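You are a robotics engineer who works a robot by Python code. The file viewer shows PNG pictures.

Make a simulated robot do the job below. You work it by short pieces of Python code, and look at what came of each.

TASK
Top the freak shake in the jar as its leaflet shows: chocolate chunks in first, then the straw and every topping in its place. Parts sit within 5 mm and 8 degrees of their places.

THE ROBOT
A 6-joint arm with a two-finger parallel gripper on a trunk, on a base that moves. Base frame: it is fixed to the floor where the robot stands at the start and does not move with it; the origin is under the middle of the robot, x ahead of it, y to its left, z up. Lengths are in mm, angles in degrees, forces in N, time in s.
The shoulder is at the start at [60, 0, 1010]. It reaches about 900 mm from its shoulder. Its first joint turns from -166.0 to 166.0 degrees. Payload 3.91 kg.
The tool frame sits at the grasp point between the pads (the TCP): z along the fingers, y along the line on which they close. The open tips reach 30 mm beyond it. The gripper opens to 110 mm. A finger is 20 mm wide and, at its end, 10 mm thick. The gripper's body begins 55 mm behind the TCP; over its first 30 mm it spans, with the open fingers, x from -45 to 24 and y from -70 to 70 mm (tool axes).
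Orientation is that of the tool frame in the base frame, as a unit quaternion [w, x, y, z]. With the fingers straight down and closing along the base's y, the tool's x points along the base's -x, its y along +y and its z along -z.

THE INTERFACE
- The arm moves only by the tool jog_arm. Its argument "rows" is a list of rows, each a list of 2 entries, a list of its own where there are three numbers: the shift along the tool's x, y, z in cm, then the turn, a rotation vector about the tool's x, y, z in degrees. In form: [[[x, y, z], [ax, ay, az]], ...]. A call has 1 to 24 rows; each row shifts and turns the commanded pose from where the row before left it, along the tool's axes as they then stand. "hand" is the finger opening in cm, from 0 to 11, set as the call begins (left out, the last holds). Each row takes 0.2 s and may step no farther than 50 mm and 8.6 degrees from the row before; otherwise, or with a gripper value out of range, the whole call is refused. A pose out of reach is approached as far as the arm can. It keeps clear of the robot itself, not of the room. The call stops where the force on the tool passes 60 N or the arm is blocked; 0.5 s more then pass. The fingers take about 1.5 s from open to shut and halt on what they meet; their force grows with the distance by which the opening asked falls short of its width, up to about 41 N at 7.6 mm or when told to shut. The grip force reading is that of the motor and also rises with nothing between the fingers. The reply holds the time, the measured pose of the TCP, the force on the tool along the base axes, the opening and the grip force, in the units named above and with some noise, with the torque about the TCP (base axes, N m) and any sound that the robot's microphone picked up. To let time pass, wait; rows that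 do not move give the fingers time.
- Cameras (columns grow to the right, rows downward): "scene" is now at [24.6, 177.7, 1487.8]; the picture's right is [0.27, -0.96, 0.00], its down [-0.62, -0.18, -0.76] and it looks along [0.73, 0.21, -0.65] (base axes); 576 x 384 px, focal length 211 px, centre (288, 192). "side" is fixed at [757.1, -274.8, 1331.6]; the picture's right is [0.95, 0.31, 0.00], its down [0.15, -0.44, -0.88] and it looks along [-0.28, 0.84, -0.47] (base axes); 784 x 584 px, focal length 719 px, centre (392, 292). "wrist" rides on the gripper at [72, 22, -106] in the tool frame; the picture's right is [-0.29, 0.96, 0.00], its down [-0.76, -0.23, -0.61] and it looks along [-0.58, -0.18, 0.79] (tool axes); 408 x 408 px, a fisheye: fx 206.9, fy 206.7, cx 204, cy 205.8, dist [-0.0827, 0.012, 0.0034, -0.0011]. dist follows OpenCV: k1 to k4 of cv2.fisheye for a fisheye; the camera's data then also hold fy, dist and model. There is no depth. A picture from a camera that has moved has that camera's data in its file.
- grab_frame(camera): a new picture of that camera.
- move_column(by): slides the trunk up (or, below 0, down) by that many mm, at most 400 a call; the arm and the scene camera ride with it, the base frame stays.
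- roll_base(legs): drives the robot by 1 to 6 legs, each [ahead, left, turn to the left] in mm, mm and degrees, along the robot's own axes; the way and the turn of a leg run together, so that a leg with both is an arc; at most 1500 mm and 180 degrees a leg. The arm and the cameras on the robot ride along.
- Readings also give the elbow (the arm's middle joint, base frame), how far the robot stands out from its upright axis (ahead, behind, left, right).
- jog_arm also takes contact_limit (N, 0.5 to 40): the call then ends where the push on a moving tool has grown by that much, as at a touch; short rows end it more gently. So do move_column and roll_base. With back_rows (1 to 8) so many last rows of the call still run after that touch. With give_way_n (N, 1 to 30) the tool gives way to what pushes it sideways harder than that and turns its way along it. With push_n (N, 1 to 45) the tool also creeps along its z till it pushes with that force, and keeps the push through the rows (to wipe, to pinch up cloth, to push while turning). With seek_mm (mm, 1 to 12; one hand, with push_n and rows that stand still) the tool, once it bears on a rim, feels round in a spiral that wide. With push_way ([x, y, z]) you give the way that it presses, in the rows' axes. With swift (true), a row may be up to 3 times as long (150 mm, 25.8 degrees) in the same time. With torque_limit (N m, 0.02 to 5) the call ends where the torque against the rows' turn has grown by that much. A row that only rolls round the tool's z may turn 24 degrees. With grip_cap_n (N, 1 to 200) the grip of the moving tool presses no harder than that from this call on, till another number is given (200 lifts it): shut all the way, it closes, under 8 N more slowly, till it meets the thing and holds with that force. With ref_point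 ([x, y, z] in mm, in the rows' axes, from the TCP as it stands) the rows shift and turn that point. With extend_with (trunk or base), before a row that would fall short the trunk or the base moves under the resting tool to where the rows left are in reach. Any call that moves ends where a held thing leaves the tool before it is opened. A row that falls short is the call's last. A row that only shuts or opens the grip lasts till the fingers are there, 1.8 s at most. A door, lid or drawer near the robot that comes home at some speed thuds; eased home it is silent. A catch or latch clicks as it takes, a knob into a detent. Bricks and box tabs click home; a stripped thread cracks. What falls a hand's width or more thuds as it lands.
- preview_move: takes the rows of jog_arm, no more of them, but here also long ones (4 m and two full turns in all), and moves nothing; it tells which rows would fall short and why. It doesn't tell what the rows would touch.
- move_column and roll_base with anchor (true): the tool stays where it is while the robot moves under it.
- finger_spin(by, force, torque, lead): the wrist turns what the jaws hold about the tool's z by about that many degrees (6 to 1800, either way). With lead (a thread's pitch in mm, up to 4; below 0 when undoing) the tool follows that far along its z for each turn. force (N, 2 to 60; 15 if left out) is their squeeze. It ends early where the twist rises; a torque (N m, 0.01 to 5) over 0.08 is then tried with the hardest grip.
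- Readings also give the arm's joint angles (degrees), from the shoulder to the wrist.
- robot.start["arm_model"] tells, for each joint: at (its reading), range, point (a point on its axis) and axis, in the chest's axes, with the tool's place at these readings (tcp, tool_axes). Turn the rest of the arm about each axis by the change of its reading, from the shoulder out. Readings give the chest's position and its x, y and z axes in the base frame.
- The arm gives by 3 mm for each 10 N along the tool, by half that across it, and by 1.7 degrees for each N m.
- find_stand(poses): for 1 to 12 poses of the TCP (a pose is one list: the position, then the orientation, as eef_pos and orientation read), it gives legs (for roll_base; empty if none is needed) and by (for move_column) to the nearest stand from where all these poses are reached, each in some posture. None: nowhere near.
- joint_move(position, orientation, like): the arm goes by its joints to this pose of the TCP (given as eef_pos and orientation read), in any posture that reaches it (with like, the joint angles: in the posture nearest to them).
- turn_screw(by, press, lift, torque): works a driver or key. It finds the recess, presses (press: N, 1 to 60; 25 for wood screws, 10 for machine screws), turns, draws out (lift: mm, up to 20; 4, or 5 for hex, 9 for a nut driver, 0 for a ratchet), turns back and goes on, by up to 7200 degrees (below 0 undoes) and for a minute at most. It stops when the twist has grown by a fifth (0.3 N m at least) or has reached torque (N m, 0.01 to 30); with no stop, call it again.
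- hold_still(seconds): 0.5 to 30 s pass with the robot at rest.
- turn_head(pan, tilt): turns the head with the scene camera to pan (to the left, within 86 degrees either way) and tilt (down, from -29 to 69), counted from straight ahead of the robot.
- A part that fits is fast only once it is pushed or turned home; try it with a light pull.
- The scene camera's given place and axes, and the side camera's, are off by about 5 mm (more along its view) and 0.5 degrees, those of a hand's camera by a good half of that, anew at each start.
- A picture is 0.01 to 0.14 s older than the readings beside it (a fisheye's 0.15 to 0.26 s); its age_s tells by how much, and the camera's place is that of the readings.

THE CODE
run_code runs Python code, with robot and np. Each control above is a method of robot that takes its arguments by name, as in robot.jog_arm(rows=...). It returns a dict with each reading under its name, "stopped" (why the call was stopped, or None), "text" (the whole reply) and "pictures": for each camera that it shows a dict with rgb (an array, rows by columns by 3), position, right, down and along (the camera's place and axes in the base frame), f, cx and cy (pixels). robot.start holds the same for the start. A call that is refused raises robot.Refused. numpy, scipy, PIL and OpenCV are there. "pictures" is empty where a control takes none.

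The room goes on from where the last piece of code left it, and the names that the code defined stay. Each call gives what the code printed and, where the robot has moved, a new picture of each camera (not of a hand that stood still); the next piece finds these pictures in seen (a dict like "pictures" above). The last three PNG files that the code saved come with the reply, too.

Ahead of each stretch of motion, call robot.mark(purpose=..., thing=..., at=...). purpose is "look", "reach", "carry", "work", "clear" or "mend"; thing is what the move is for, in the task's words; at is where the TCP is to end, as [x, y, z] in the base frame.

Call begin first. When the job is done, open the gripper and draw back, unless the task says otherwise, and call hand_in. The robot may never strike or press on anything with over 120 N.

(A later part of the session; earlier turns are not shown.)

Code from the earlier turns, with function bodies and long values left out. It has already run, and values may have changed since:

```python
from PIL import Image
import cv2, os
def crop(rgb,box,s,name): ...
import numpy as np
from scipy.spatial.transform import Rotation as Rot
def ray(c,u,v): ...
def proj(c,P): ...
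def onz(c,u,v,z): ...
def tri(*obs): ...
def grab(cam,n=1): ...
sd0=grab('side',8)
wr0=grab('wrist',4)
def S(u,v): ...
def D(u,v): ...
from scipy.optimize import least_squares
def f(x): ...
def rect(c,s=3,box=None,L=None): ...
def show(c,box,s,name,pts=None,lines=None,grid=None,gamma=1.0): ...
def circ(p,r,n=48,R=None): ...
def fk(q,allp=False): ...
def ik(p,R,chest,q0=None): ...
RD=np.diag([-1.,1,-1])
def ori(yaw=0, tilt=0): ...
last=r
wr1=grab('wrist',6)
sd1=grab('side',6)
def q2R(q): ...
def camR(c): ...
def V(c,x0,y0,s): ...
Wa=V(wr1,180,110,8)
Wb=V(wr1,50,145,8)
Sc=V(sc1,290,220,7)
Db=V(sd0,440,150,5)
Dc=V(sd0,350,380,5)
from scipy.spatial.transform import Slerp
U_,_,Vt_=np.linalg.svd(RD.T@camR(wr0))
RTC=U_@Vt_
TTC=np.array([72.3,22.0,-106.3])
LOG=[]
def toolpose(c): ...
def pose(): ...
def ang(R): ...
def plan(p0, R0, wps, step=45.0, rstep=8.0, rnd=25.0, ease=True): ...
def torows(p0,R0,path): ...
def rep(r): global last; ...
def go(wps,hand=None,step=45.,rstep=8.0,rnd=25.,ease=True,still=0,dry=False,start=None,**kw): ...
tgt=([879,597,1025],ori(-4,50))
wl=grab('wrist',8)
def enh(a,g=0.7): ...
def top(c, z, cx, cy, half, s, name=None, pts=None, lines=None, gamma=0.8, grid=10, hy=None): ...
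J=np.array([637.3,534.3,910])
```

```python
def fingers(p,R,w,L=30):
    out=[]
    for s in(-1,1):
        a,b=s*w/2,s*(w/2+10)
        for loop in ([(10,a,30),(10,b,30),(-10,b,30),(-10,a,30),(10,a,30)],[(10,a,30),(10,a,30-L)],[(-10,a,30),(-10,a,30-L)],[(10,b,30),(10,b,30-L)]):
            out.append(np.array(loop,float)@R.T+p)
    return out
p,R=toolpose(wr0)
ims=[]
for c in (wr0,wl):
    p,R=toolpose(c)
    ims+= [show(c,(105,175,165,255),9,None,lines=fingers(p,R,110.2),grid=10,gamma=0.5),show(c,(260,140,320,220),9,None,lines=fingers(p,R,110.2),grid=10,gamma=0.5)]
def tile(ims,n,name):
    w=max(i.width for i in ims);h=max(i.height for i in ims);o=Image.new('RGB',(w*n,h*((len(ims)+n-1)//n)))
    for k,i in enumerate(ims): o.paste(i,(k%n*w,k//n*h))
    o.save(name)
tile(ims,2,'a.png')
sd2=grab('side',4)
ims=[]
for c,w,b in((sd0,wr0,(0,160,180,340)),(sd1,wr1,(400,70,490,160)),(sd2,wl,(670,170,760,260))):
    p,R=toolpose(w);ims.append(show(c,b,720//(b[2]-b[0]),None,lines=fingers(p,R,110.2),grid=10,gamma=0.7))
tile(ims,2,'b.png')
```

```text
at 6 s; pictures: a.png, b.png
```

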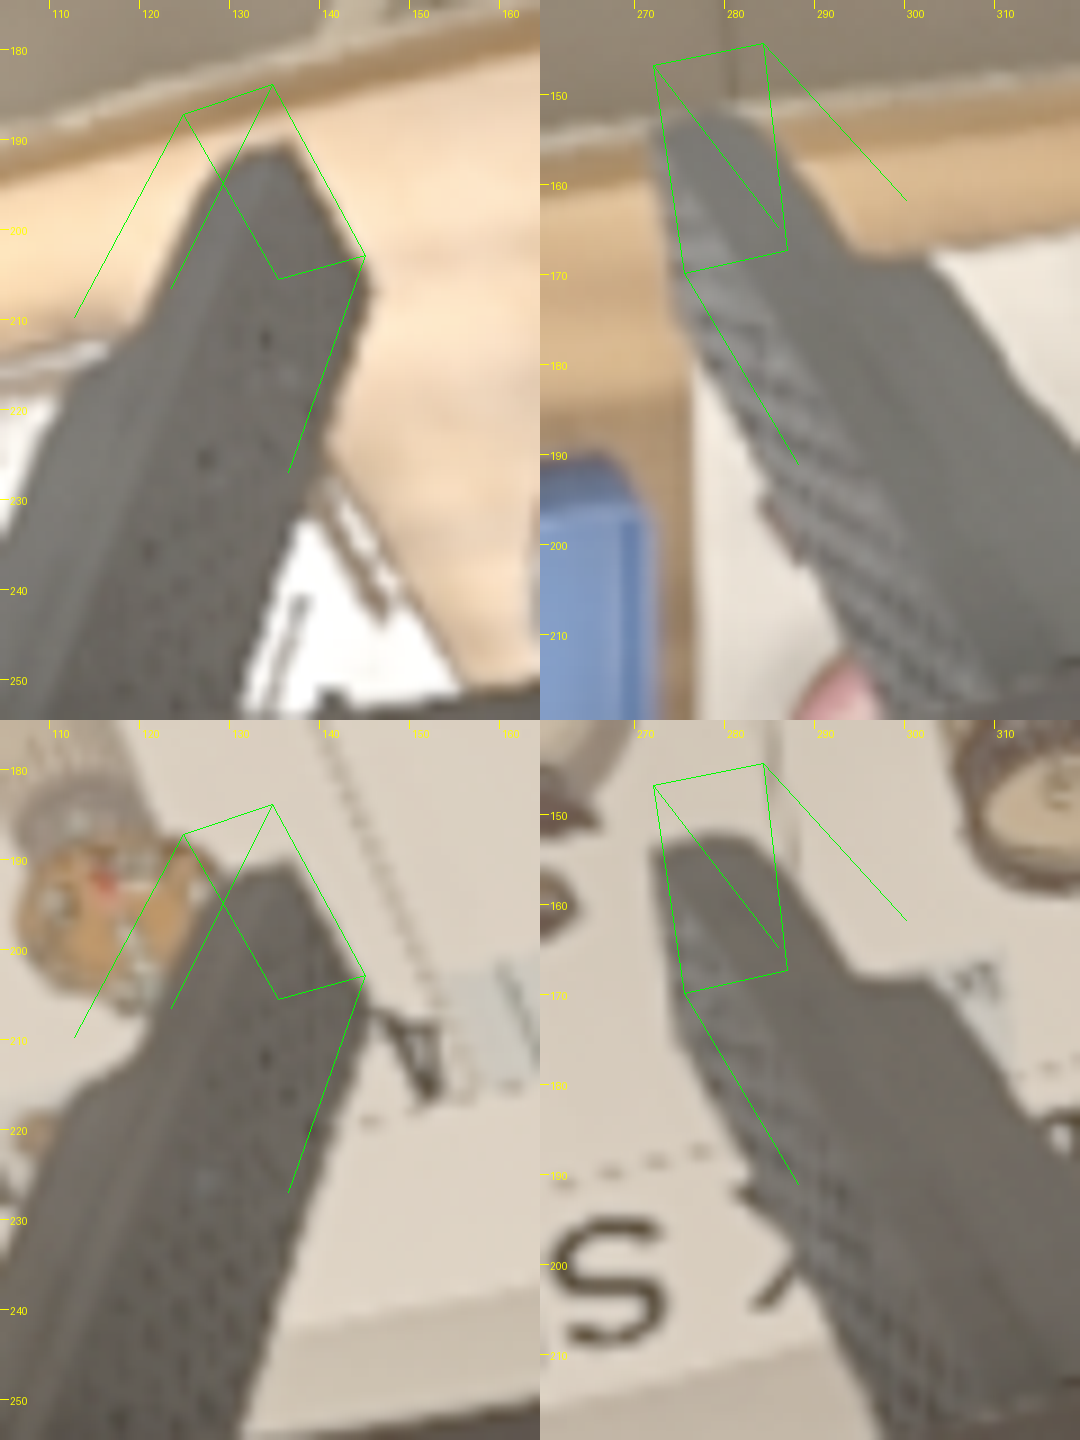

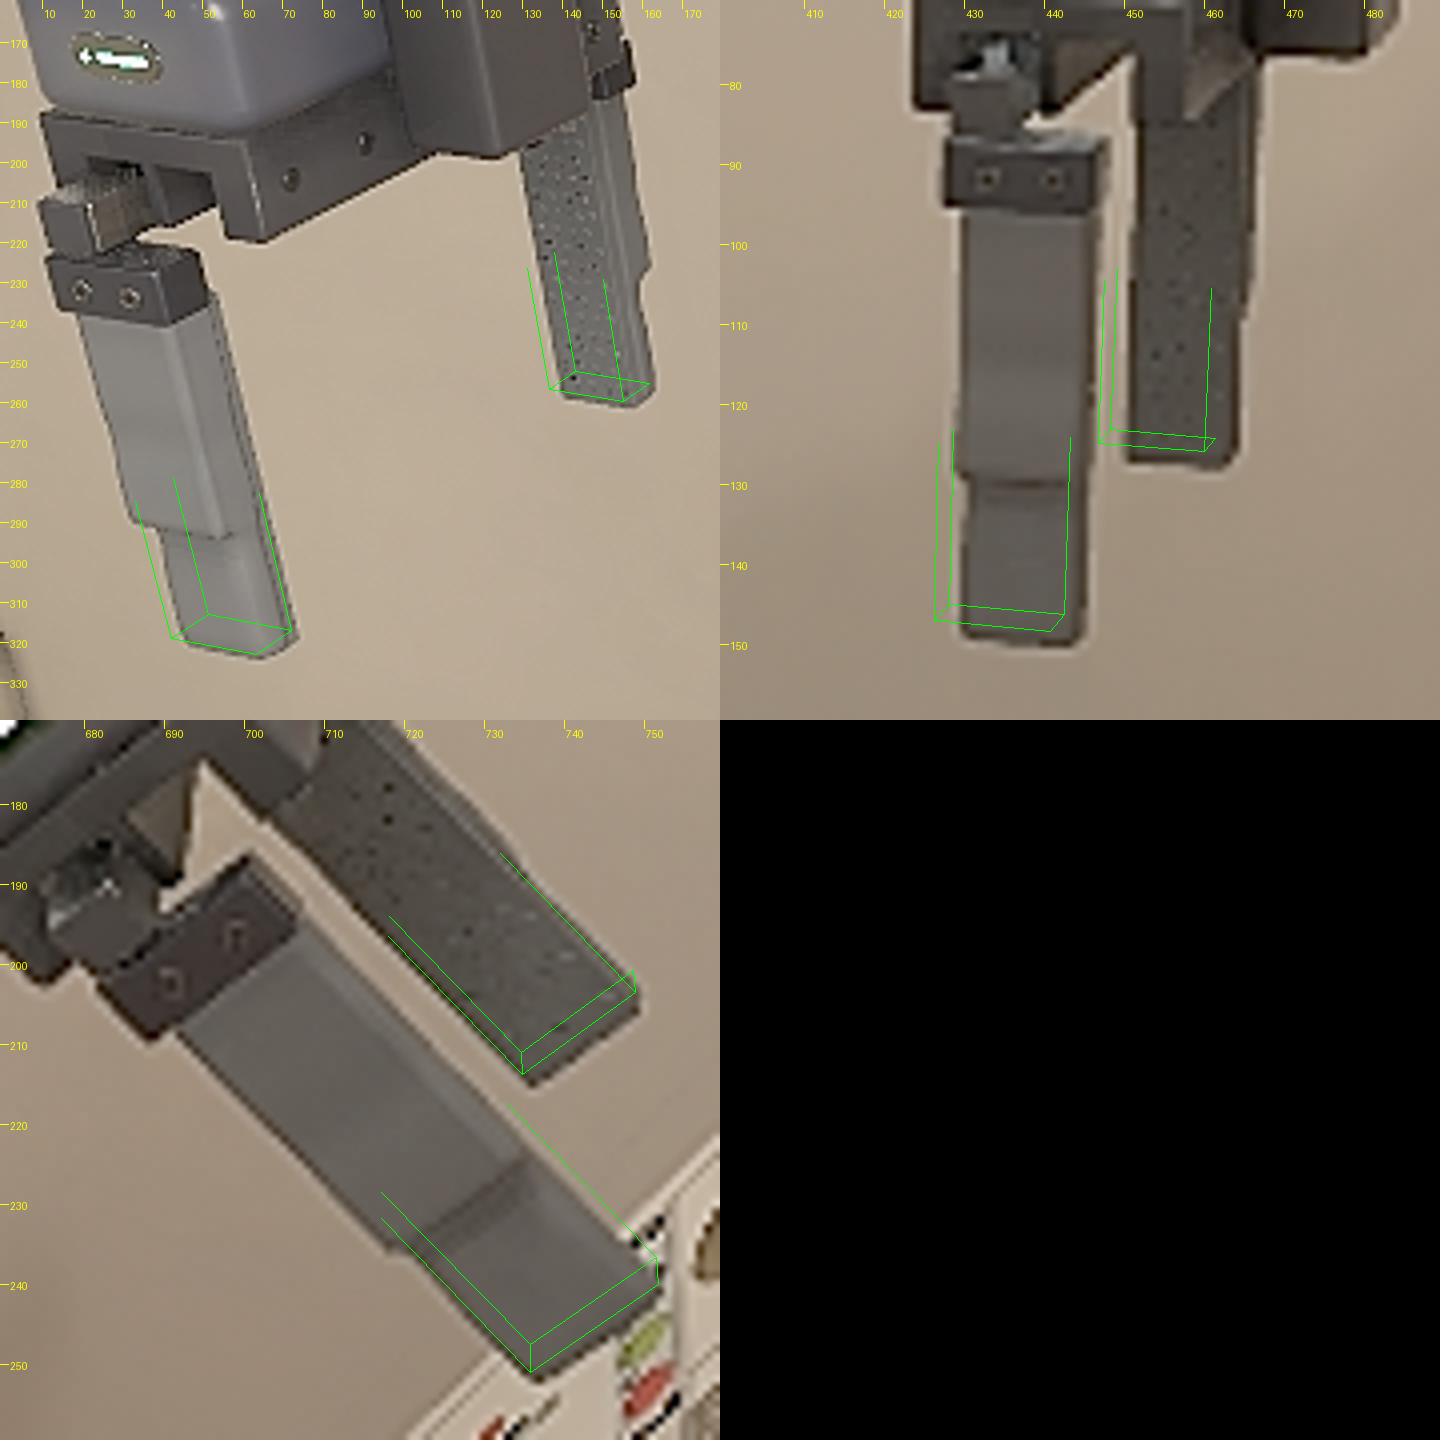

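```python
tgt=([775,303,885],ori(-16))
robot.mark(purpose='reach',thing='chocolate chunk',at=[775,303,818])
r=go([([805,470,1000],ori(-10,22)),tgt],hand=44,rnd=80)
w2=grab('wrist',4);s2=grab('side',4);c2=grab('scene',4)
show(w2,(100,20,408,260),4,'a.png',grid=10,gamma=0.8)
```

```text
t 9.5 stop None | tcp [777.48 302.67 882.26] read [776.9, 302.5, 881.2] F [0.1, -0.3, -0.1] T [0.03, -0.01, -0.03] w 43.8 gf 0.0 q [23.9, 58.2, 0.0, 51.1, 0.3, 70.7, -6.9] ch 1008.9
["joints allow a turn about the tool's z of: [180.0, -160.0]"]
   err [ 2.48 -0.33 -2.74] rot [0.32 0.11 0.06]
at 10 s; pictures: scene, wrist, side, a.png
```

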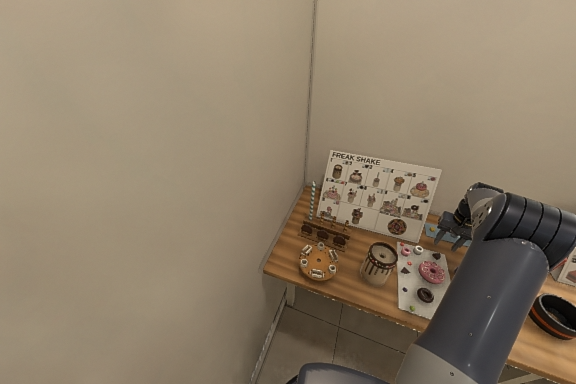

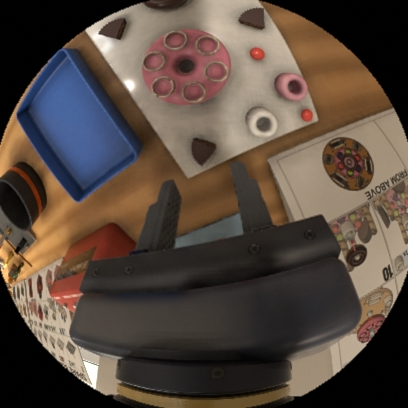

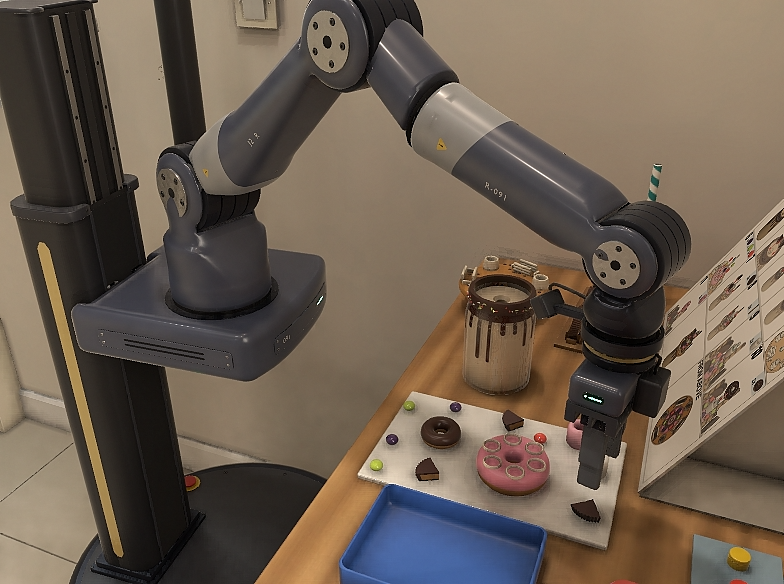

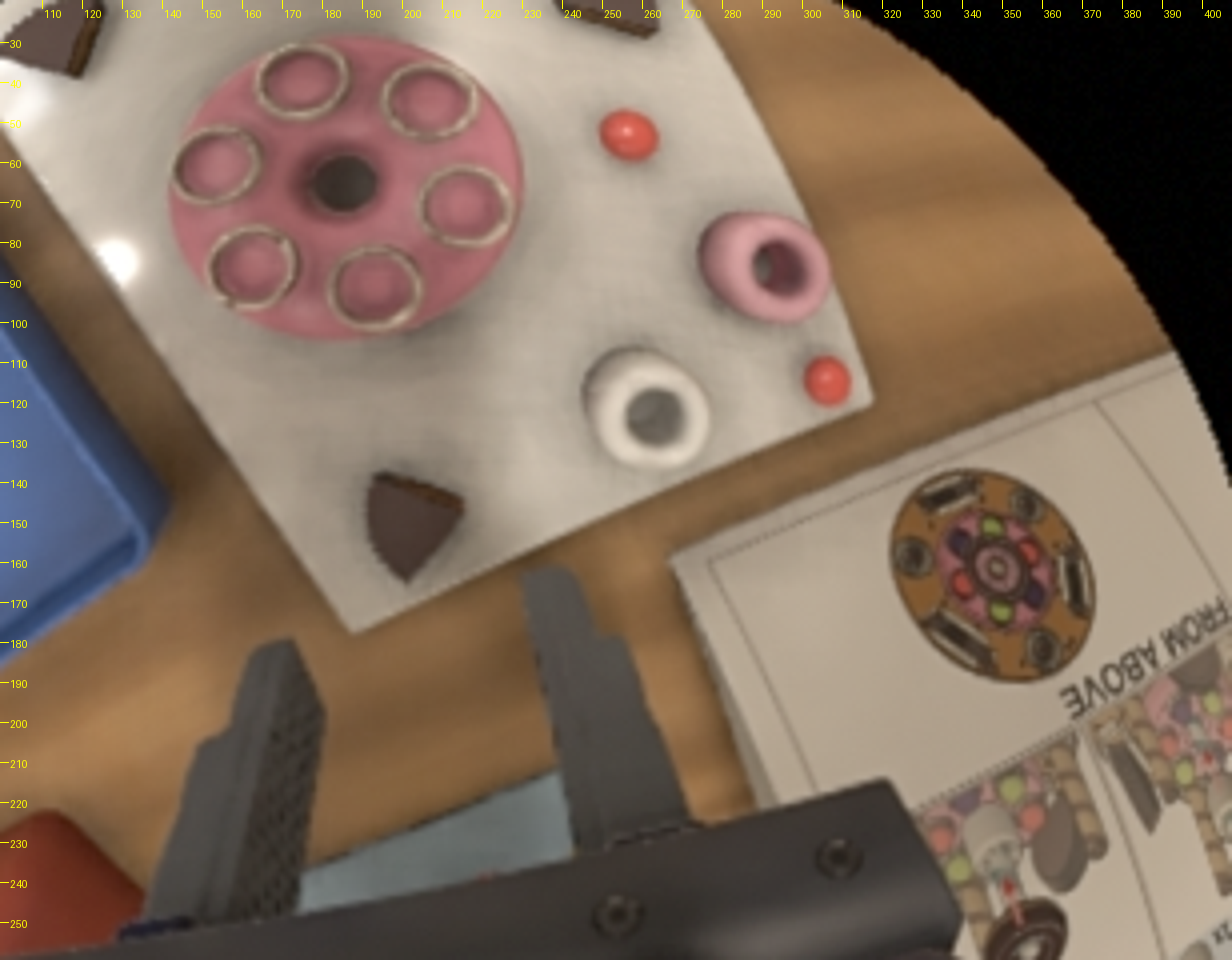

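```python
print(seen['wrist']['position'],w2['position'],grab('wrist')['position'],LOG[-1][1])
print(np.round(seen['wrist']['along'],4).tolist(),np.round(w2['along'],4).tolist())
p,R=toolpose(w2)
tile([show(w2,(140,165,195,235),10,None,lines=fingers(p,R,43.8,24),grid=10,gamma=0.5),show(w2,(215,150,270,220),10,None,lines=fingers(p,R,43.8,24),grid=10,gamma=0.5)],2,'a.png')
show(s2,(565,440,625,530),10,'b.png',lines=fingers(p,R,43.8,24),grid=10,gamma=0.7)
show(c2,(290,170,480,330),7,'c.png',grid=10,gamma=0.8)
```

```text
[714.2 343.1 988.9] [714.2 343.1 988.9] [714.2 343.1 988.9] [777.48 302.67 882.26]
[0.5094, -0.3244, -0.797] [0.5094, -0.3244, -0.797]
at 10 s; pictures: a.png, b.png, c.png
```

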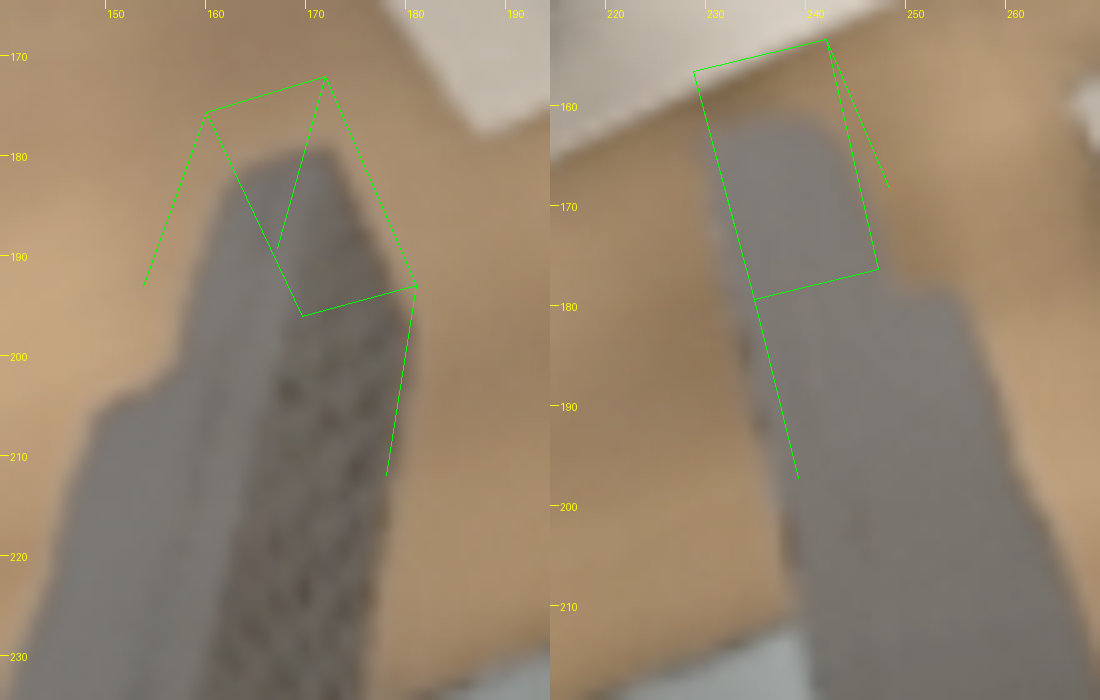

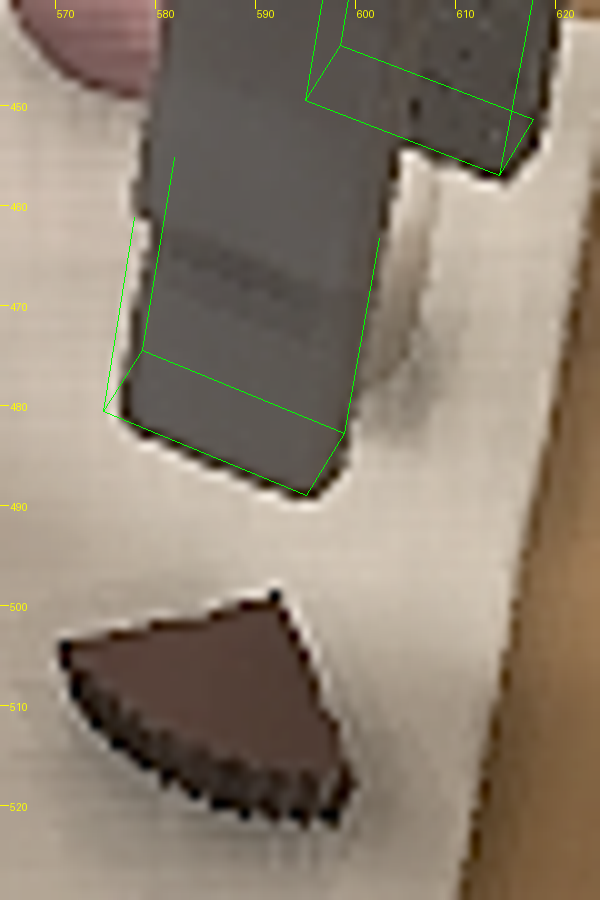

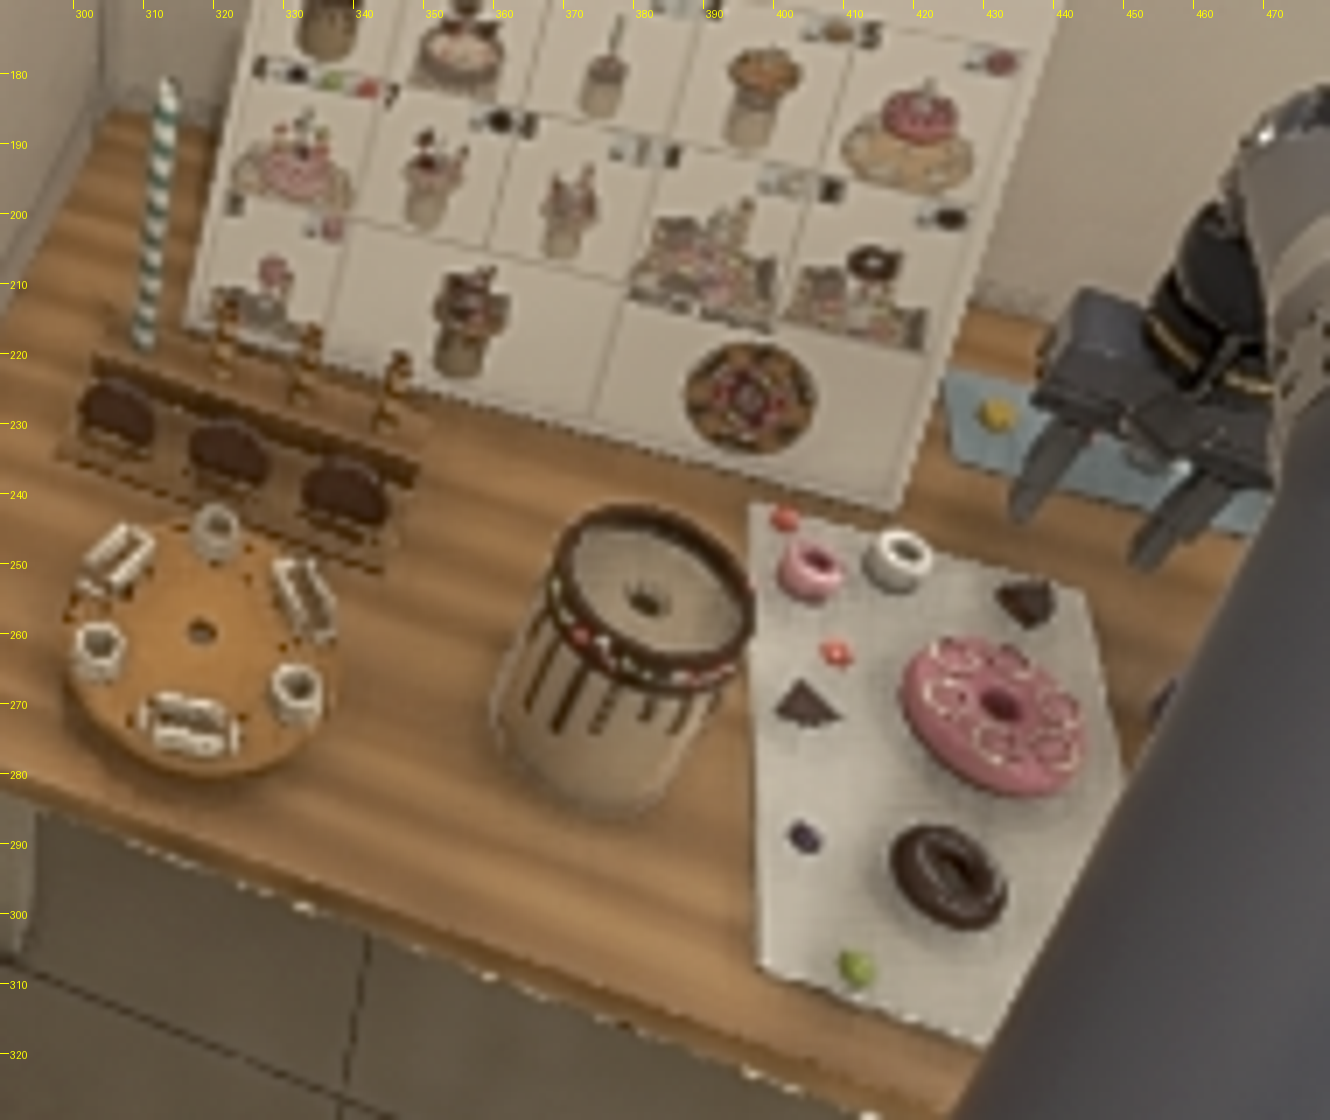

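```python
def kind(c): return 'wrist' if c.get('model')=='fisheye' else ('side' if c['f']>500 else 'scene')
CAL={k:np.zeros(6) for k in('wrist','side','scene')}
def cal(c,x=None,dv=None):
    if c.get('cal'): return c
    x=CAL[kind(c)] if x is None else x
    Rc=camR(c);o=dict(c);o['raw']=c;o['cal']=True
    pos=np.array(c['position'])+Rc@x[:3];Rn=Rc@Rot.from_rotvec(np.radians(x[3:])).as_matrix()
    if dv is not None: pos=pos+dv[:3];Rn=Rot.from_rotvec(np.radians(dv[3:])).as_matrix()@Rn
    o['position']=pos;o['right'],o['down'],o['along']=Rn.T
    return o
OBS={}   # name -> list of (cam,u,v[,sigma])
FOBS=[]  # (cam, wrist view giving tool pose, point in tool, u,v,sigma)
def add(n,*o): OBS.setdefault(n,[]).extend(o)
W2=V(w2,100,20,4);C2=V(c2,290,170,7);WL=V(wl,0,0,3)
for i,(a,b) in enumerate(zip([(466,205),(376,288),(252,267),(216,165),(302,80),(430,99)],[(813,296),(922,341),(932,424),(826,461),(712,409),(709,328)])): add('ring%d'%i,W2(*a),Dc(*b))
add('red1',W2(629,135),Dc(951,290),C2(836,653),S(703,667));add('red2',W2(827,381),Dc(1319,317),C2(785,518),Wb(706,752))
add('pmarsh',W2(780,268),Dc(1153,232),C2(818,560));add('wmarsh',W2(654,416),Dc(1226,378),C2(906,550))
add('Ctip',W2(465,510),Dc(1213,598));add('Cc1',W2(372,482),Dc(1105,623));add('Cc2',W2(408,582),Dc(1252,688))
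add('tray3',W2(355,633),Dc(1285,826),C2(1084,590));add('tray4',W2(874,400),Dc(1384,315),C2(750,503))
add('green1',Wb(358,193),Sc(857,616),Dc(296,128),S(606,845),C2(857,967));add('green2',Wb(131,293),Sc(1153,705),Dc(132,424),S(791,890))
add('purp1',Wb(472,325),Sc(806,486),Dc(528,135),S(612,773),C2(805,837));add('purp2',Wb(219,257),Sc(1029,664),Dc(210,296),S(713,869))
add('tray1',Wb(446,119),Sc(760,615),Dc(312,57),S(543,850));add('tray2',Wb(100,257),Sc(1197,768),Dc(40,467))
add('sockA',Wa(438,612),Sc(220,177),Db(503,636),C2(218,524));add('sockB',Wa(548,268),Sc(100,293),Db(256,543),C2(99,644));add('sockC',Wa(149,386),Sc(300,338),C2(299,687))
add('above',W2(997,568),WL(166,251),D(996,808),C2(750,398),S(707,500))
add('strawtop',S(192,237),Db(1089,76),C2(169,84))
add('rack',Wa(138,682),C2(384,572),Db(570,972))
add('leafBR',W2(669,559),D(897,1024),C2(896,509))
for w,pts in((110.2,[(1,-1,136.7,190.0),(-1,-1,145.8,206.5),(1,1,271.5,153.5),(-1,1,274.3,174.5)]),(43.8,[(1,-1,172.5,178.7),(-1,-1,181.5,196.5),(1,1,229.2,162.3)])):
    for sx,sy,u_,v_ in pts: FOBS.append((w2,w2,(sx,sy*w/2,29.5),u_,v_,0.8))
# finger-tip offsets seen in the side pictures
for c,w,wd,du,dv in((sd0,wr0,110.2,2.0,1.2),(sd1,wr1,110.2,3.0,2.0),(sd2,wl,110.2,0.6,1.2),(s2,w2,43.8,1.0,0.3)):
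    p,R=toolpose(w);q=proj(c,p+R@[0,-wd/2,30])[0];FOBS.append((c,w,(0,-wd/2,30),q[0]+du,q[1]+dv,0.8))
def ba(sv=0.5,sr=0.05,verbose=True):
    names=list(OBS);views=[]
    for n in names:
        for o in OBS[n]:
            if kind(o[0])!='side' and not any(o[0] is v for v in views): views.append(o[0])
    for f_ in FOBS:
        if not any(f_[1] is v for v in views): views.append(f_[1])
    vi=lambda c:[i for i,v in enumerate(views) if v is c][0]
    X0=np.array([tri(*[(cal(o[0]),o[1],o[2]) for o in OBS[n]])[0] for n in names])
    x0=np.r_[CAL['wrist'],CAL['side'],CAL['scene'],9,np.zeros(6*len(views)),X0.ravel()]
    groups={}
    for i,n in enumerate(names):
        for o in OBS[n]: groups.setdefault(id(o[0]),(o[0],[]))[1].append((i,o[1],o[2],o[3] if len(o)>3 else 0.45))
    groups=[(c,np.array(L),None if kind(c)=='side' else vi(c)) for c,L in groups.values()]
    tp={id(v):toolpose(v) for v in views if kind(v)=='wrist'}
    def un(x): return dict(wrist=x[:6],side=x[6:12],scene=x[12:18]),x[18],x[19:19+6*len(views)].reshape(-1,6),x[19+6*len(views):].reshape(-1,3)
    def f(x):
        K,a,DV,X=un(x);r=[K['wrist']/[2.5,2.5,2.5,.35,.35,.35],K['side']/[5,5,7,.5,.5,.5],K['scene']/[5,5,7,.5,.5,.5],[(a-9)/1],(DV/[sv,sv,sv,sr,sr,sr]).ravel()]
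        for c,L,k in groups:
            cc=cal(c,K[kind(c)],None if k is None else DV[k]);r.append(((proj(cc,X[L[:,0].astype(int)])-L[:,1:3])/L[:,3:4]).ravel())
        for c,w,pt,u_,v_,s in FOBS:
            p,R=tp[id(w)];P_=p+R@[pt[0]*a,pt[1],pt[2]]
            if c is not w: P_=P_+DV[vi(w),:3]
            r.append((proj(cal(c,K[kind(c)]),P_)[0]-[u_,v_])/s)
        return np.concatenate(r)
    r=least_squares(f,x0,loss='soft_l1',f_scale=1.5);K,a,DV,X=un(r.x)
    for k in K: CAL[k]=K[k].copy()
    global LM,DVS;LM=dict(zip(names,X));DVS={id(v):d for v,d in zip(views,DV)}
    sd=np.sqrt(np.diag(np.linalg.inv(r.jac.T@r.jac)))
    print('rms',np.sqrt(np.mean(r.fun**2)),'a',a,{k:v for k,v in CAL.items()},'sd wrist',sd[:6]);print('view offsets\n',DV)
    print('finger res',r.fun[-2*len(FOBS):])
    if verbose:
        for n in names: print(n,LM[n],[round(float(np.linalg.norm(proj(cal(o[0],None,DVS.get(id(o[0]))),LM[n])[0]-o[1:3])),1) for o in OBS[n]])
ba()
```

```text
rms 5.8723536767395474 a 9.258499788502006 {'wrist': array([-0.27, -3.76, -5.11, -0.22,  0.04,  0.05]), 'side': array([ 2.89, -0.5 , -3.08,  0.06, -0.31, -0.01]), 'scene': array([5.36, 3.54, 1.79, 0.  , 0.06, 0.11])} sd wrist [0.54 0.61 0.68 0.19 0.15 0.14]
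view offsets
 [[ 0.09 -0.06  0.13  0.   -0.01 -0.  ]
 [-0.02 -0.11 -0.03 -0.01  0.   -0.01]
 [-0.01  0.14  0.02  0.02 -0.    0.01]
 [ 0.5   0.19  0.09 -0.   -0.02  0.02]
 [ 0.04 -0.08 -0.02 -0.   -0.   -0.01]
 [-0.43  0.09 -0.22  0.01  0.02 -0.01]
 [-0.17 -0.16  0.02 -0.    0.   -0.  ]]
finger res [ 0.37 -0.83  0.76 -0.31 -0.75  0.18 -0.52 -0.28  1.13 -0.53  0.17  0.53 -0.65  1.42  0.56 -0.08 -1.23 -0.67 -0.34  0.24 -0.79  0.52]
ring0 [710.33 356.84 827.26] [0.7, 22.5]
ring1 [715.87 333.19 835.14] [0.6, 3.3]
ring2 [699.02 314.73 823.51] [0.8, 18.6]
ring3 [671.29 318.8  802.3 ] [1.4, 24.1]
ring4 [663.11 345.71 792.26] [2.2, 4.2]
ring5 [682.7  367.01 802.86] [1.1, 18.1]
red1 [712.39 403.89 792.82] [0.3, 0.2, 0.2, 0.3]
red2 [793.84 421.03 792.93] [0.1, 0.1, 0.2, 0.1]
pmarsh [754.8  414.76 812.28] [0.0, 0.0, 0.2]
wmarsh [774.62 368.71 812.1 ] [0.2, 0.2, 0.1]
Ctip [778.22 316.61 797.23] [0.0, 0.0]
Cc1 [758.51 301.6  798.22] [0.6, 0.7]
Cc2 [787.7  293.51 797.15] [0.0, 0.0]
tray3 [797.1  269.19 786.9 ] [0.1, 0.0, 0.3]
tray4 [808.63 436.74 784.99] [0.1, 0.1, 0.4]
green1 [549.02 415.6  792.6 ] [0.1, 0.2, 0.1, 0.2, 0.1]
green2 [546.8  300.96 792.54] [0.1, 0.2, 0.0, 0.2]
purp1 [604.28 430.92 792.67] [0.1, 0.1, 0.0, 0.1, 0.1]
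purp2 [549.17 348.13 792.38] [0.2, 0.2, 0.0, 0.1]
tray1 [541.01 454.11 785.92] [0.3, 0.1, 0.2, 0.4]
tray2 [529.78 287.6  786.6 ] [0.5, 0.4, 0.1]
sockA [661.61 723.36 841.85] [0.2, 0.3, 0.2, 0.2]
sockB [576.78 766.63 841.5 ] [0.1, 0.2, 0.1, 0.0]
sockC [584.96 670.44 836.79] [0.1, 0.2, 0.1]
above [852.12 444.6  824.31] [0.4, 1.6, 0.1, 0.2, 0.1]
strawtop [ 803.44  792.06 1011.65] [0.2, 0.0, 0.0]
rack [699.77 631.66 783.56] [0.1, 0.3, 0.1]
leafBR [824.43 357.04 786.06] [0.2, 0.1, 0.3]
at 10 s; pictures: none, as the robot has not moved
```

```python
for i,(a,b) in enumerate(zip([(430,99),(466,205),(376,288),(252,267),(216,165),(302,80)],[(813,296),(922,341),(932,424),(826,461),(712,409),(709,328)])): OBS['ring%d'%i]=[W2(*a),Dc(*b)]
ba()
rc=np.mean([LM['ring%d'%i] for i in range(6)],0);print(rc,[(round(np.linalg.norm(LM['ring%d'%i]-rc),1),round(np.degrees(np.arctan2(*(LM['ring%d'%i]-rc)[[1,0]])),1)) for i in range(6)])
cw=cal(w2,None,DVS[id(w2)])
top(cw,796,735,350,90,7,'a.png')
```

```text
rms 0.4429026863722469 a 9.271088885745037 {'wrist': array([-0.14, -3.34, -5.56, -0.1 ,  0.  ,  0.03]), 'side': array([ 3.38,  0.04, -2.98,  0.09, -0.35, -0.03]), 'scene': array([5.14, 3.69, 1.62, 0.  , 0.06, 0.1 ])} sd wrist [0.54 0.59 0.62 0.18 0.15 0.13]
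view offsets
 [[-0.03 -0.13  0.34 -0.01  0.   -0.01]
 [-0.04 -0.09 -0.04 -0.01  0.01 -0.  ]
 [ 0.    0.12  0.03  0.01 -0.    0.01]
 [ 0.7   0.26  0.05  0.   -0.03  0.03]
 [ 0.03 -0.07 -0.02 -0.   -0.   -0.01]
 [-0.45  0.14 -0.25  0.01  0.02 -0.01]
 [-0.14 -0.21 -0.09  0.   -0.    0.  ]]
finger res [ 0.57 -0.94  0.92 -0.4  -1.06  0.2  -0.8  -0.27  1.2  -0.59  0.21  0.46 -0.8   1.41  0.52 -0.39 -0.79 -0.66 -0.06  0.21 -0.85  0.28]
ring0 [684.92 365.55 814.  ] [0.1, 0.2]
ring1 [710.57 357.75 814.16] [0.1, 0.1]
ring2 [716.81 331.44 814.27] [0.2, 0.2]
ring3 [697.24 312.98 814.2 ] [0.0, 0.0]
ring4 [671.59 320.92 814.55] [0.2, 0.2]
ring5 [665.47 346.79 814.55] [0.0, 0.1]
red1 [712.09 404.21 792.57] [0.2, 0.1, 0.1, 0.2]
red2 [793.69 421.33 792.75] [0.1, 0.1, 0.2, 0.2]
pmarsh [754.64 415.16 812.01] [0.0, 0.0, 0.2]
wmarsh [774.5  368.88 811.94] [0.2, 0.2, 0.1]
Ctip [778.06 316.59 797.19] [0.1, 0.1]
Cc1 [758.3  301.52 798.21] [0.5, 0.5]
Cc2 [787.56 293.43 797.17] [0.1, 0.1]
tray3 [796.95 269.1  786.93] [0.1, 0.1, 0.2]
tray4 [808.49 437.08 784.81] [0.2, 0.1, 0.4]
green1 [548.85 415.63 792.5 ] [0.1, 0.2, 0.0, 0.2, 0.1]
green2 [546.73 300.94 792.43] [0.2, 0.2, 0.0, 0.2]
purp1 [604.1  430.99 792.57] [0.1, 0.1, 0.0, 0.1, 0.1]
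purp2 [549.05 348.12 792.28] [0.2, 0.2, 0.0, 0.0]
tray1 [540.8  454.12 785.84] [0.4, 0.1, 0.2, 0.4]
tray2 [529.72 287.58 786.49] [0.4, 0.5, 0.1]
sockA [661.25 723.55 841.82] [0.2, 0.2, 0.1, 0.2]
sockB [576.41 766.82 841.5 ] [0.1, 0.2, 0.1, 0.0]
sockC [584.77 670.58 836.59] [0.1, 0.2, 0.1]
above [851.89 444.64 824.45] [0.3, 1.3, 0.2, 0.2, 0.2]
strawtop [ 803.05  792.26 1011.6 ] [0.2, 0.0, 0.0]
rack [699.43 631.87 783.46] [0.1, 0.3, 0.1]
leafBR [824.29 357.15 785.98] [0.2, 0.1, 0.3]
[691.1  339.24 814.29] [(np.float64(27.0), np.float64(103.2)), (np.float64(26.9), np.float64(43.6)), (np.float64(26.9), np.float64(-16.9)), (np.float64(27.0), np.float64(-76.8)), (np.float64(26.8), np.float64(-136.8)), (np.float64(26.7), np.float64(163.6))]
at 10 s; pictures: a.png
```

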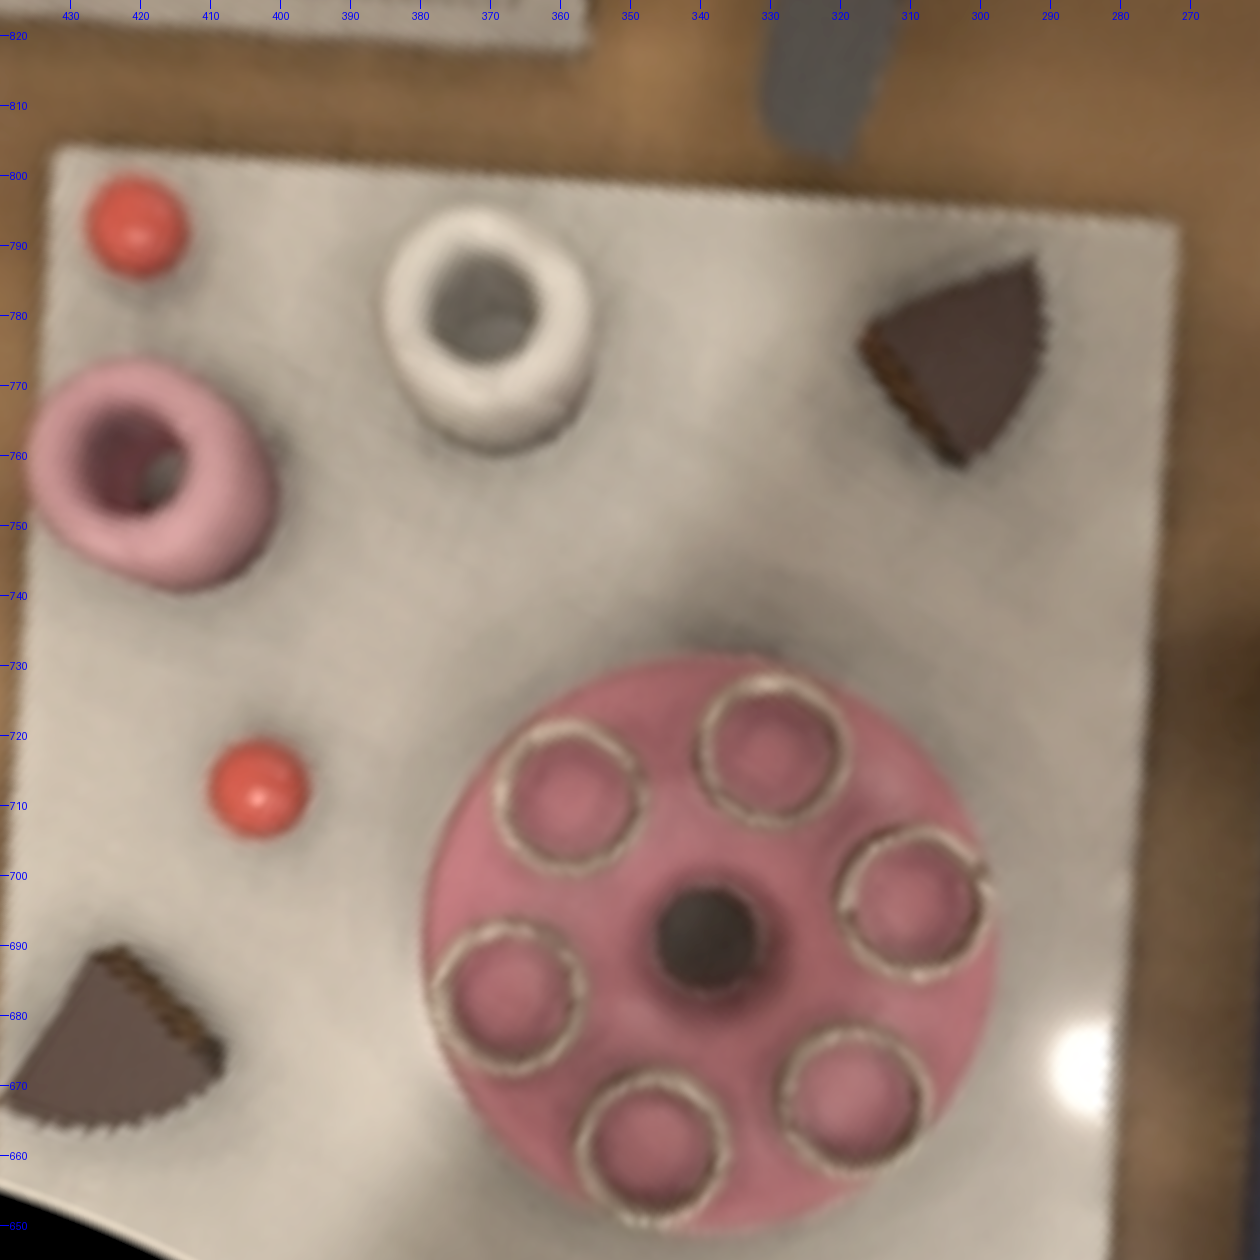

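```python
Z=[[0,0,0],[0,0,0]]
def grip(w=0,cap=None,n=1):
    kw={} if cap is None else dict(grip_cap_n=cap)
    r=robot.jog_arm(rows=[Z]*n,hand=w/10.,**kw);rep(r);return r
def W(n=3): return cal(grab('wrist',n))
def SD(n=3): return cal(grab('side',n))
def around(c,P,h,s,name=None,**kw):
    q=proj(c,P)[0];return show(c,(q[0]-h,q[1]-h,q[0]+h,q[1]+h),s,name,**kw)
def look(P,hw=60,hs=45,name='a.png',lines=None,pts=None,fing=True,gamma=0.7):
    global w_,s_
    w_=W();s_=SD();p,R=toolpose(w_['raw']);L=list(lines or [])+(fingers(p,R,last['grip_width'],24) if fing else [])
    tile([around(w_,P,hw,int(720/2/hw),lines=L,pts=pts,grid=10,gamma=gamma),around(s_,P,hs,int(720/2/hs),lines=L,pts=pts,grid=10,gamma=gamma)],2,name)
r=go([([775.0,303.8,821],ori(-15.3))],step=30,hand=40)
p,R=pose()
look([775,304,795])
```

```text
t 10.8 stop None | tcp [773.26 304.35 820.75] read [774.8, 303.8, 821.0] F [0.1, 0.1, -0.6] T [-0.01, -0.03, -0.04] w 39.7 gf 0.0 q [23.7, 62.6, 0.0, 53.9, -0.2, 63.5, -6.9] ch 1008.9
["joints allow a turn about the tool's z of: [180.0, -160.0]"]
   err [-1.74  0.55 -0.25] rot [-0.12  0.12 -0.2 ]
at 11 s; pictures: scene, wrist, side, a.png
```

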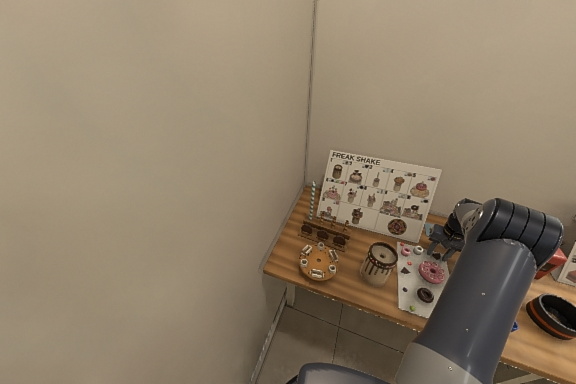

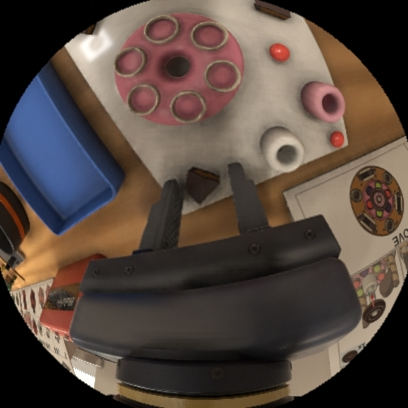

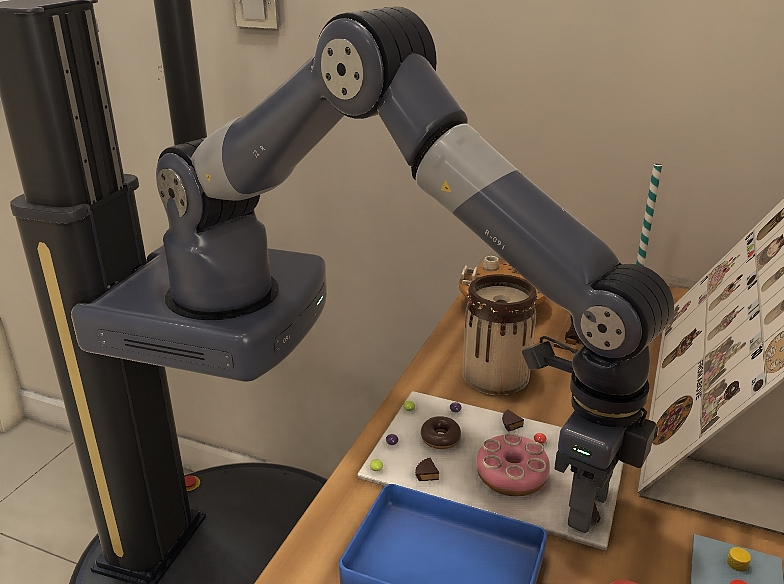

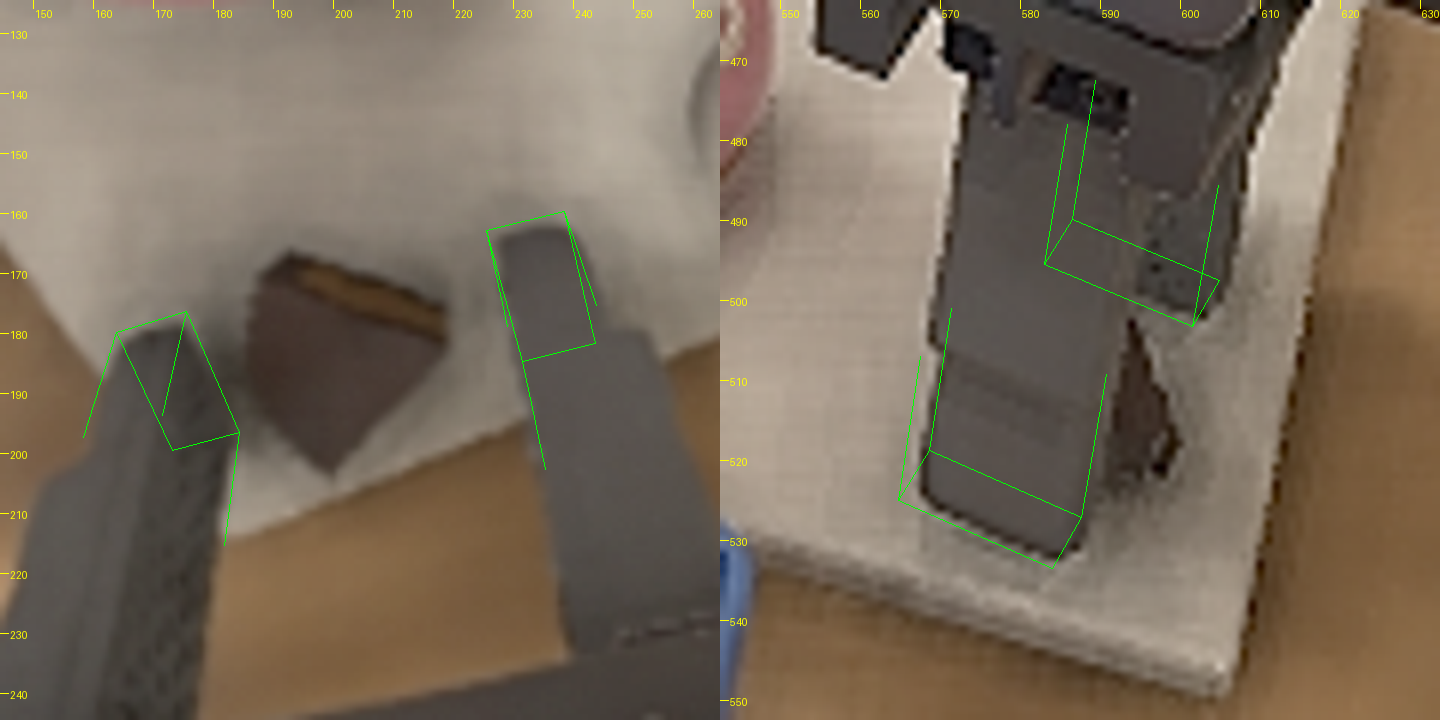

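```python
def H(p,R): M=np.eye(4);M[:3,:3]=R;M[:3,3]=p;return M
Ps=[H(*toolpose(wr1))]+[H(l[1],l[2]) for l in LOG]
Ts=[H([879,597,1025],ori(-4,50)),H([775,303,885],ori(-16)),H([775.0,303.8,821],ori(-15.3))]
Cm=Ps[0].copy();CHAIN=[]
for i in range(3):
    Cm=Cm@np.linalg.inv(Ps[i])@Ts[i];CHAIN.append(Cm.copy())
    print('cmd',Cm[:3,3],'cam-cmd',Ps[i+1][:3,3]-Cm[:3,3],'eef-cmd',LOG[i][0]-Cm[:3,3],np.degrees(Rot.from_matrix(Ps[i+1][:3,:3]@Cm[:3,:3].T).as_rotvec()))
print(last['chest position'],last['chest axes'],last['robot x, y, heading'])
w3=w_
r=grip(0,cap=8)
print(r['chest position'],r['chest axes'],r['robot x, y, heading'])
look([775,304,795])
```

```text
cmd [ 879.  597. 1025.] cam-cmd [0.15 0.81 1.38] eef-cmd [-0.1  1.2  0.8] [-0.07 -0.09 -0.05]
cmd [774.89 302.27 883.43] cam-cmd [ 2.59  0.4  -1.17] eef-cmd [ 2.01  0.23 -2.23] [0.25 0.02 0.01]
cmd [772.43 303.13 822.16] cam-cmd [ 0.83  1.22 -1.41] eef-cmd [ 2.37  0.67 -1.16] [ 0.13  0.14 -0.2 ]
[163.8, 531.7, 1008.9] [[0.9998, 0.0216, -0.0011], [-0.0216, 0.9998, 0.0002], [0.0011, -0.0001, 1.0]] [164.6, 531.8, 1.4]
t 12.3 stop None | tcp [773.27 304.42 822.23] read [774.7, 303.5, 821.4] F [0.1, 0.0, 0.9] T [0.02, 0.01, 0.0] w 25.5 gf 9.4 q [23.8, 62.6, 0.0, 53.9, 0.0, 63.5, -7.1] ch 1009.0
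['mean force: [0.1, -0.07, 0.26]', "joints allow a turn about the tool's z of: [180.0, -160.0]"]
[163.8, 531.8, 1009.0] [[0.9998, 0.0216, -0.001], [-0.0216, 0.9998, 0.0001], [0.001, -0.0001, 1.0]] [164.6, 531.8, 1.4]
at 12 s; pictures: scene, wrist, side, a.png
```

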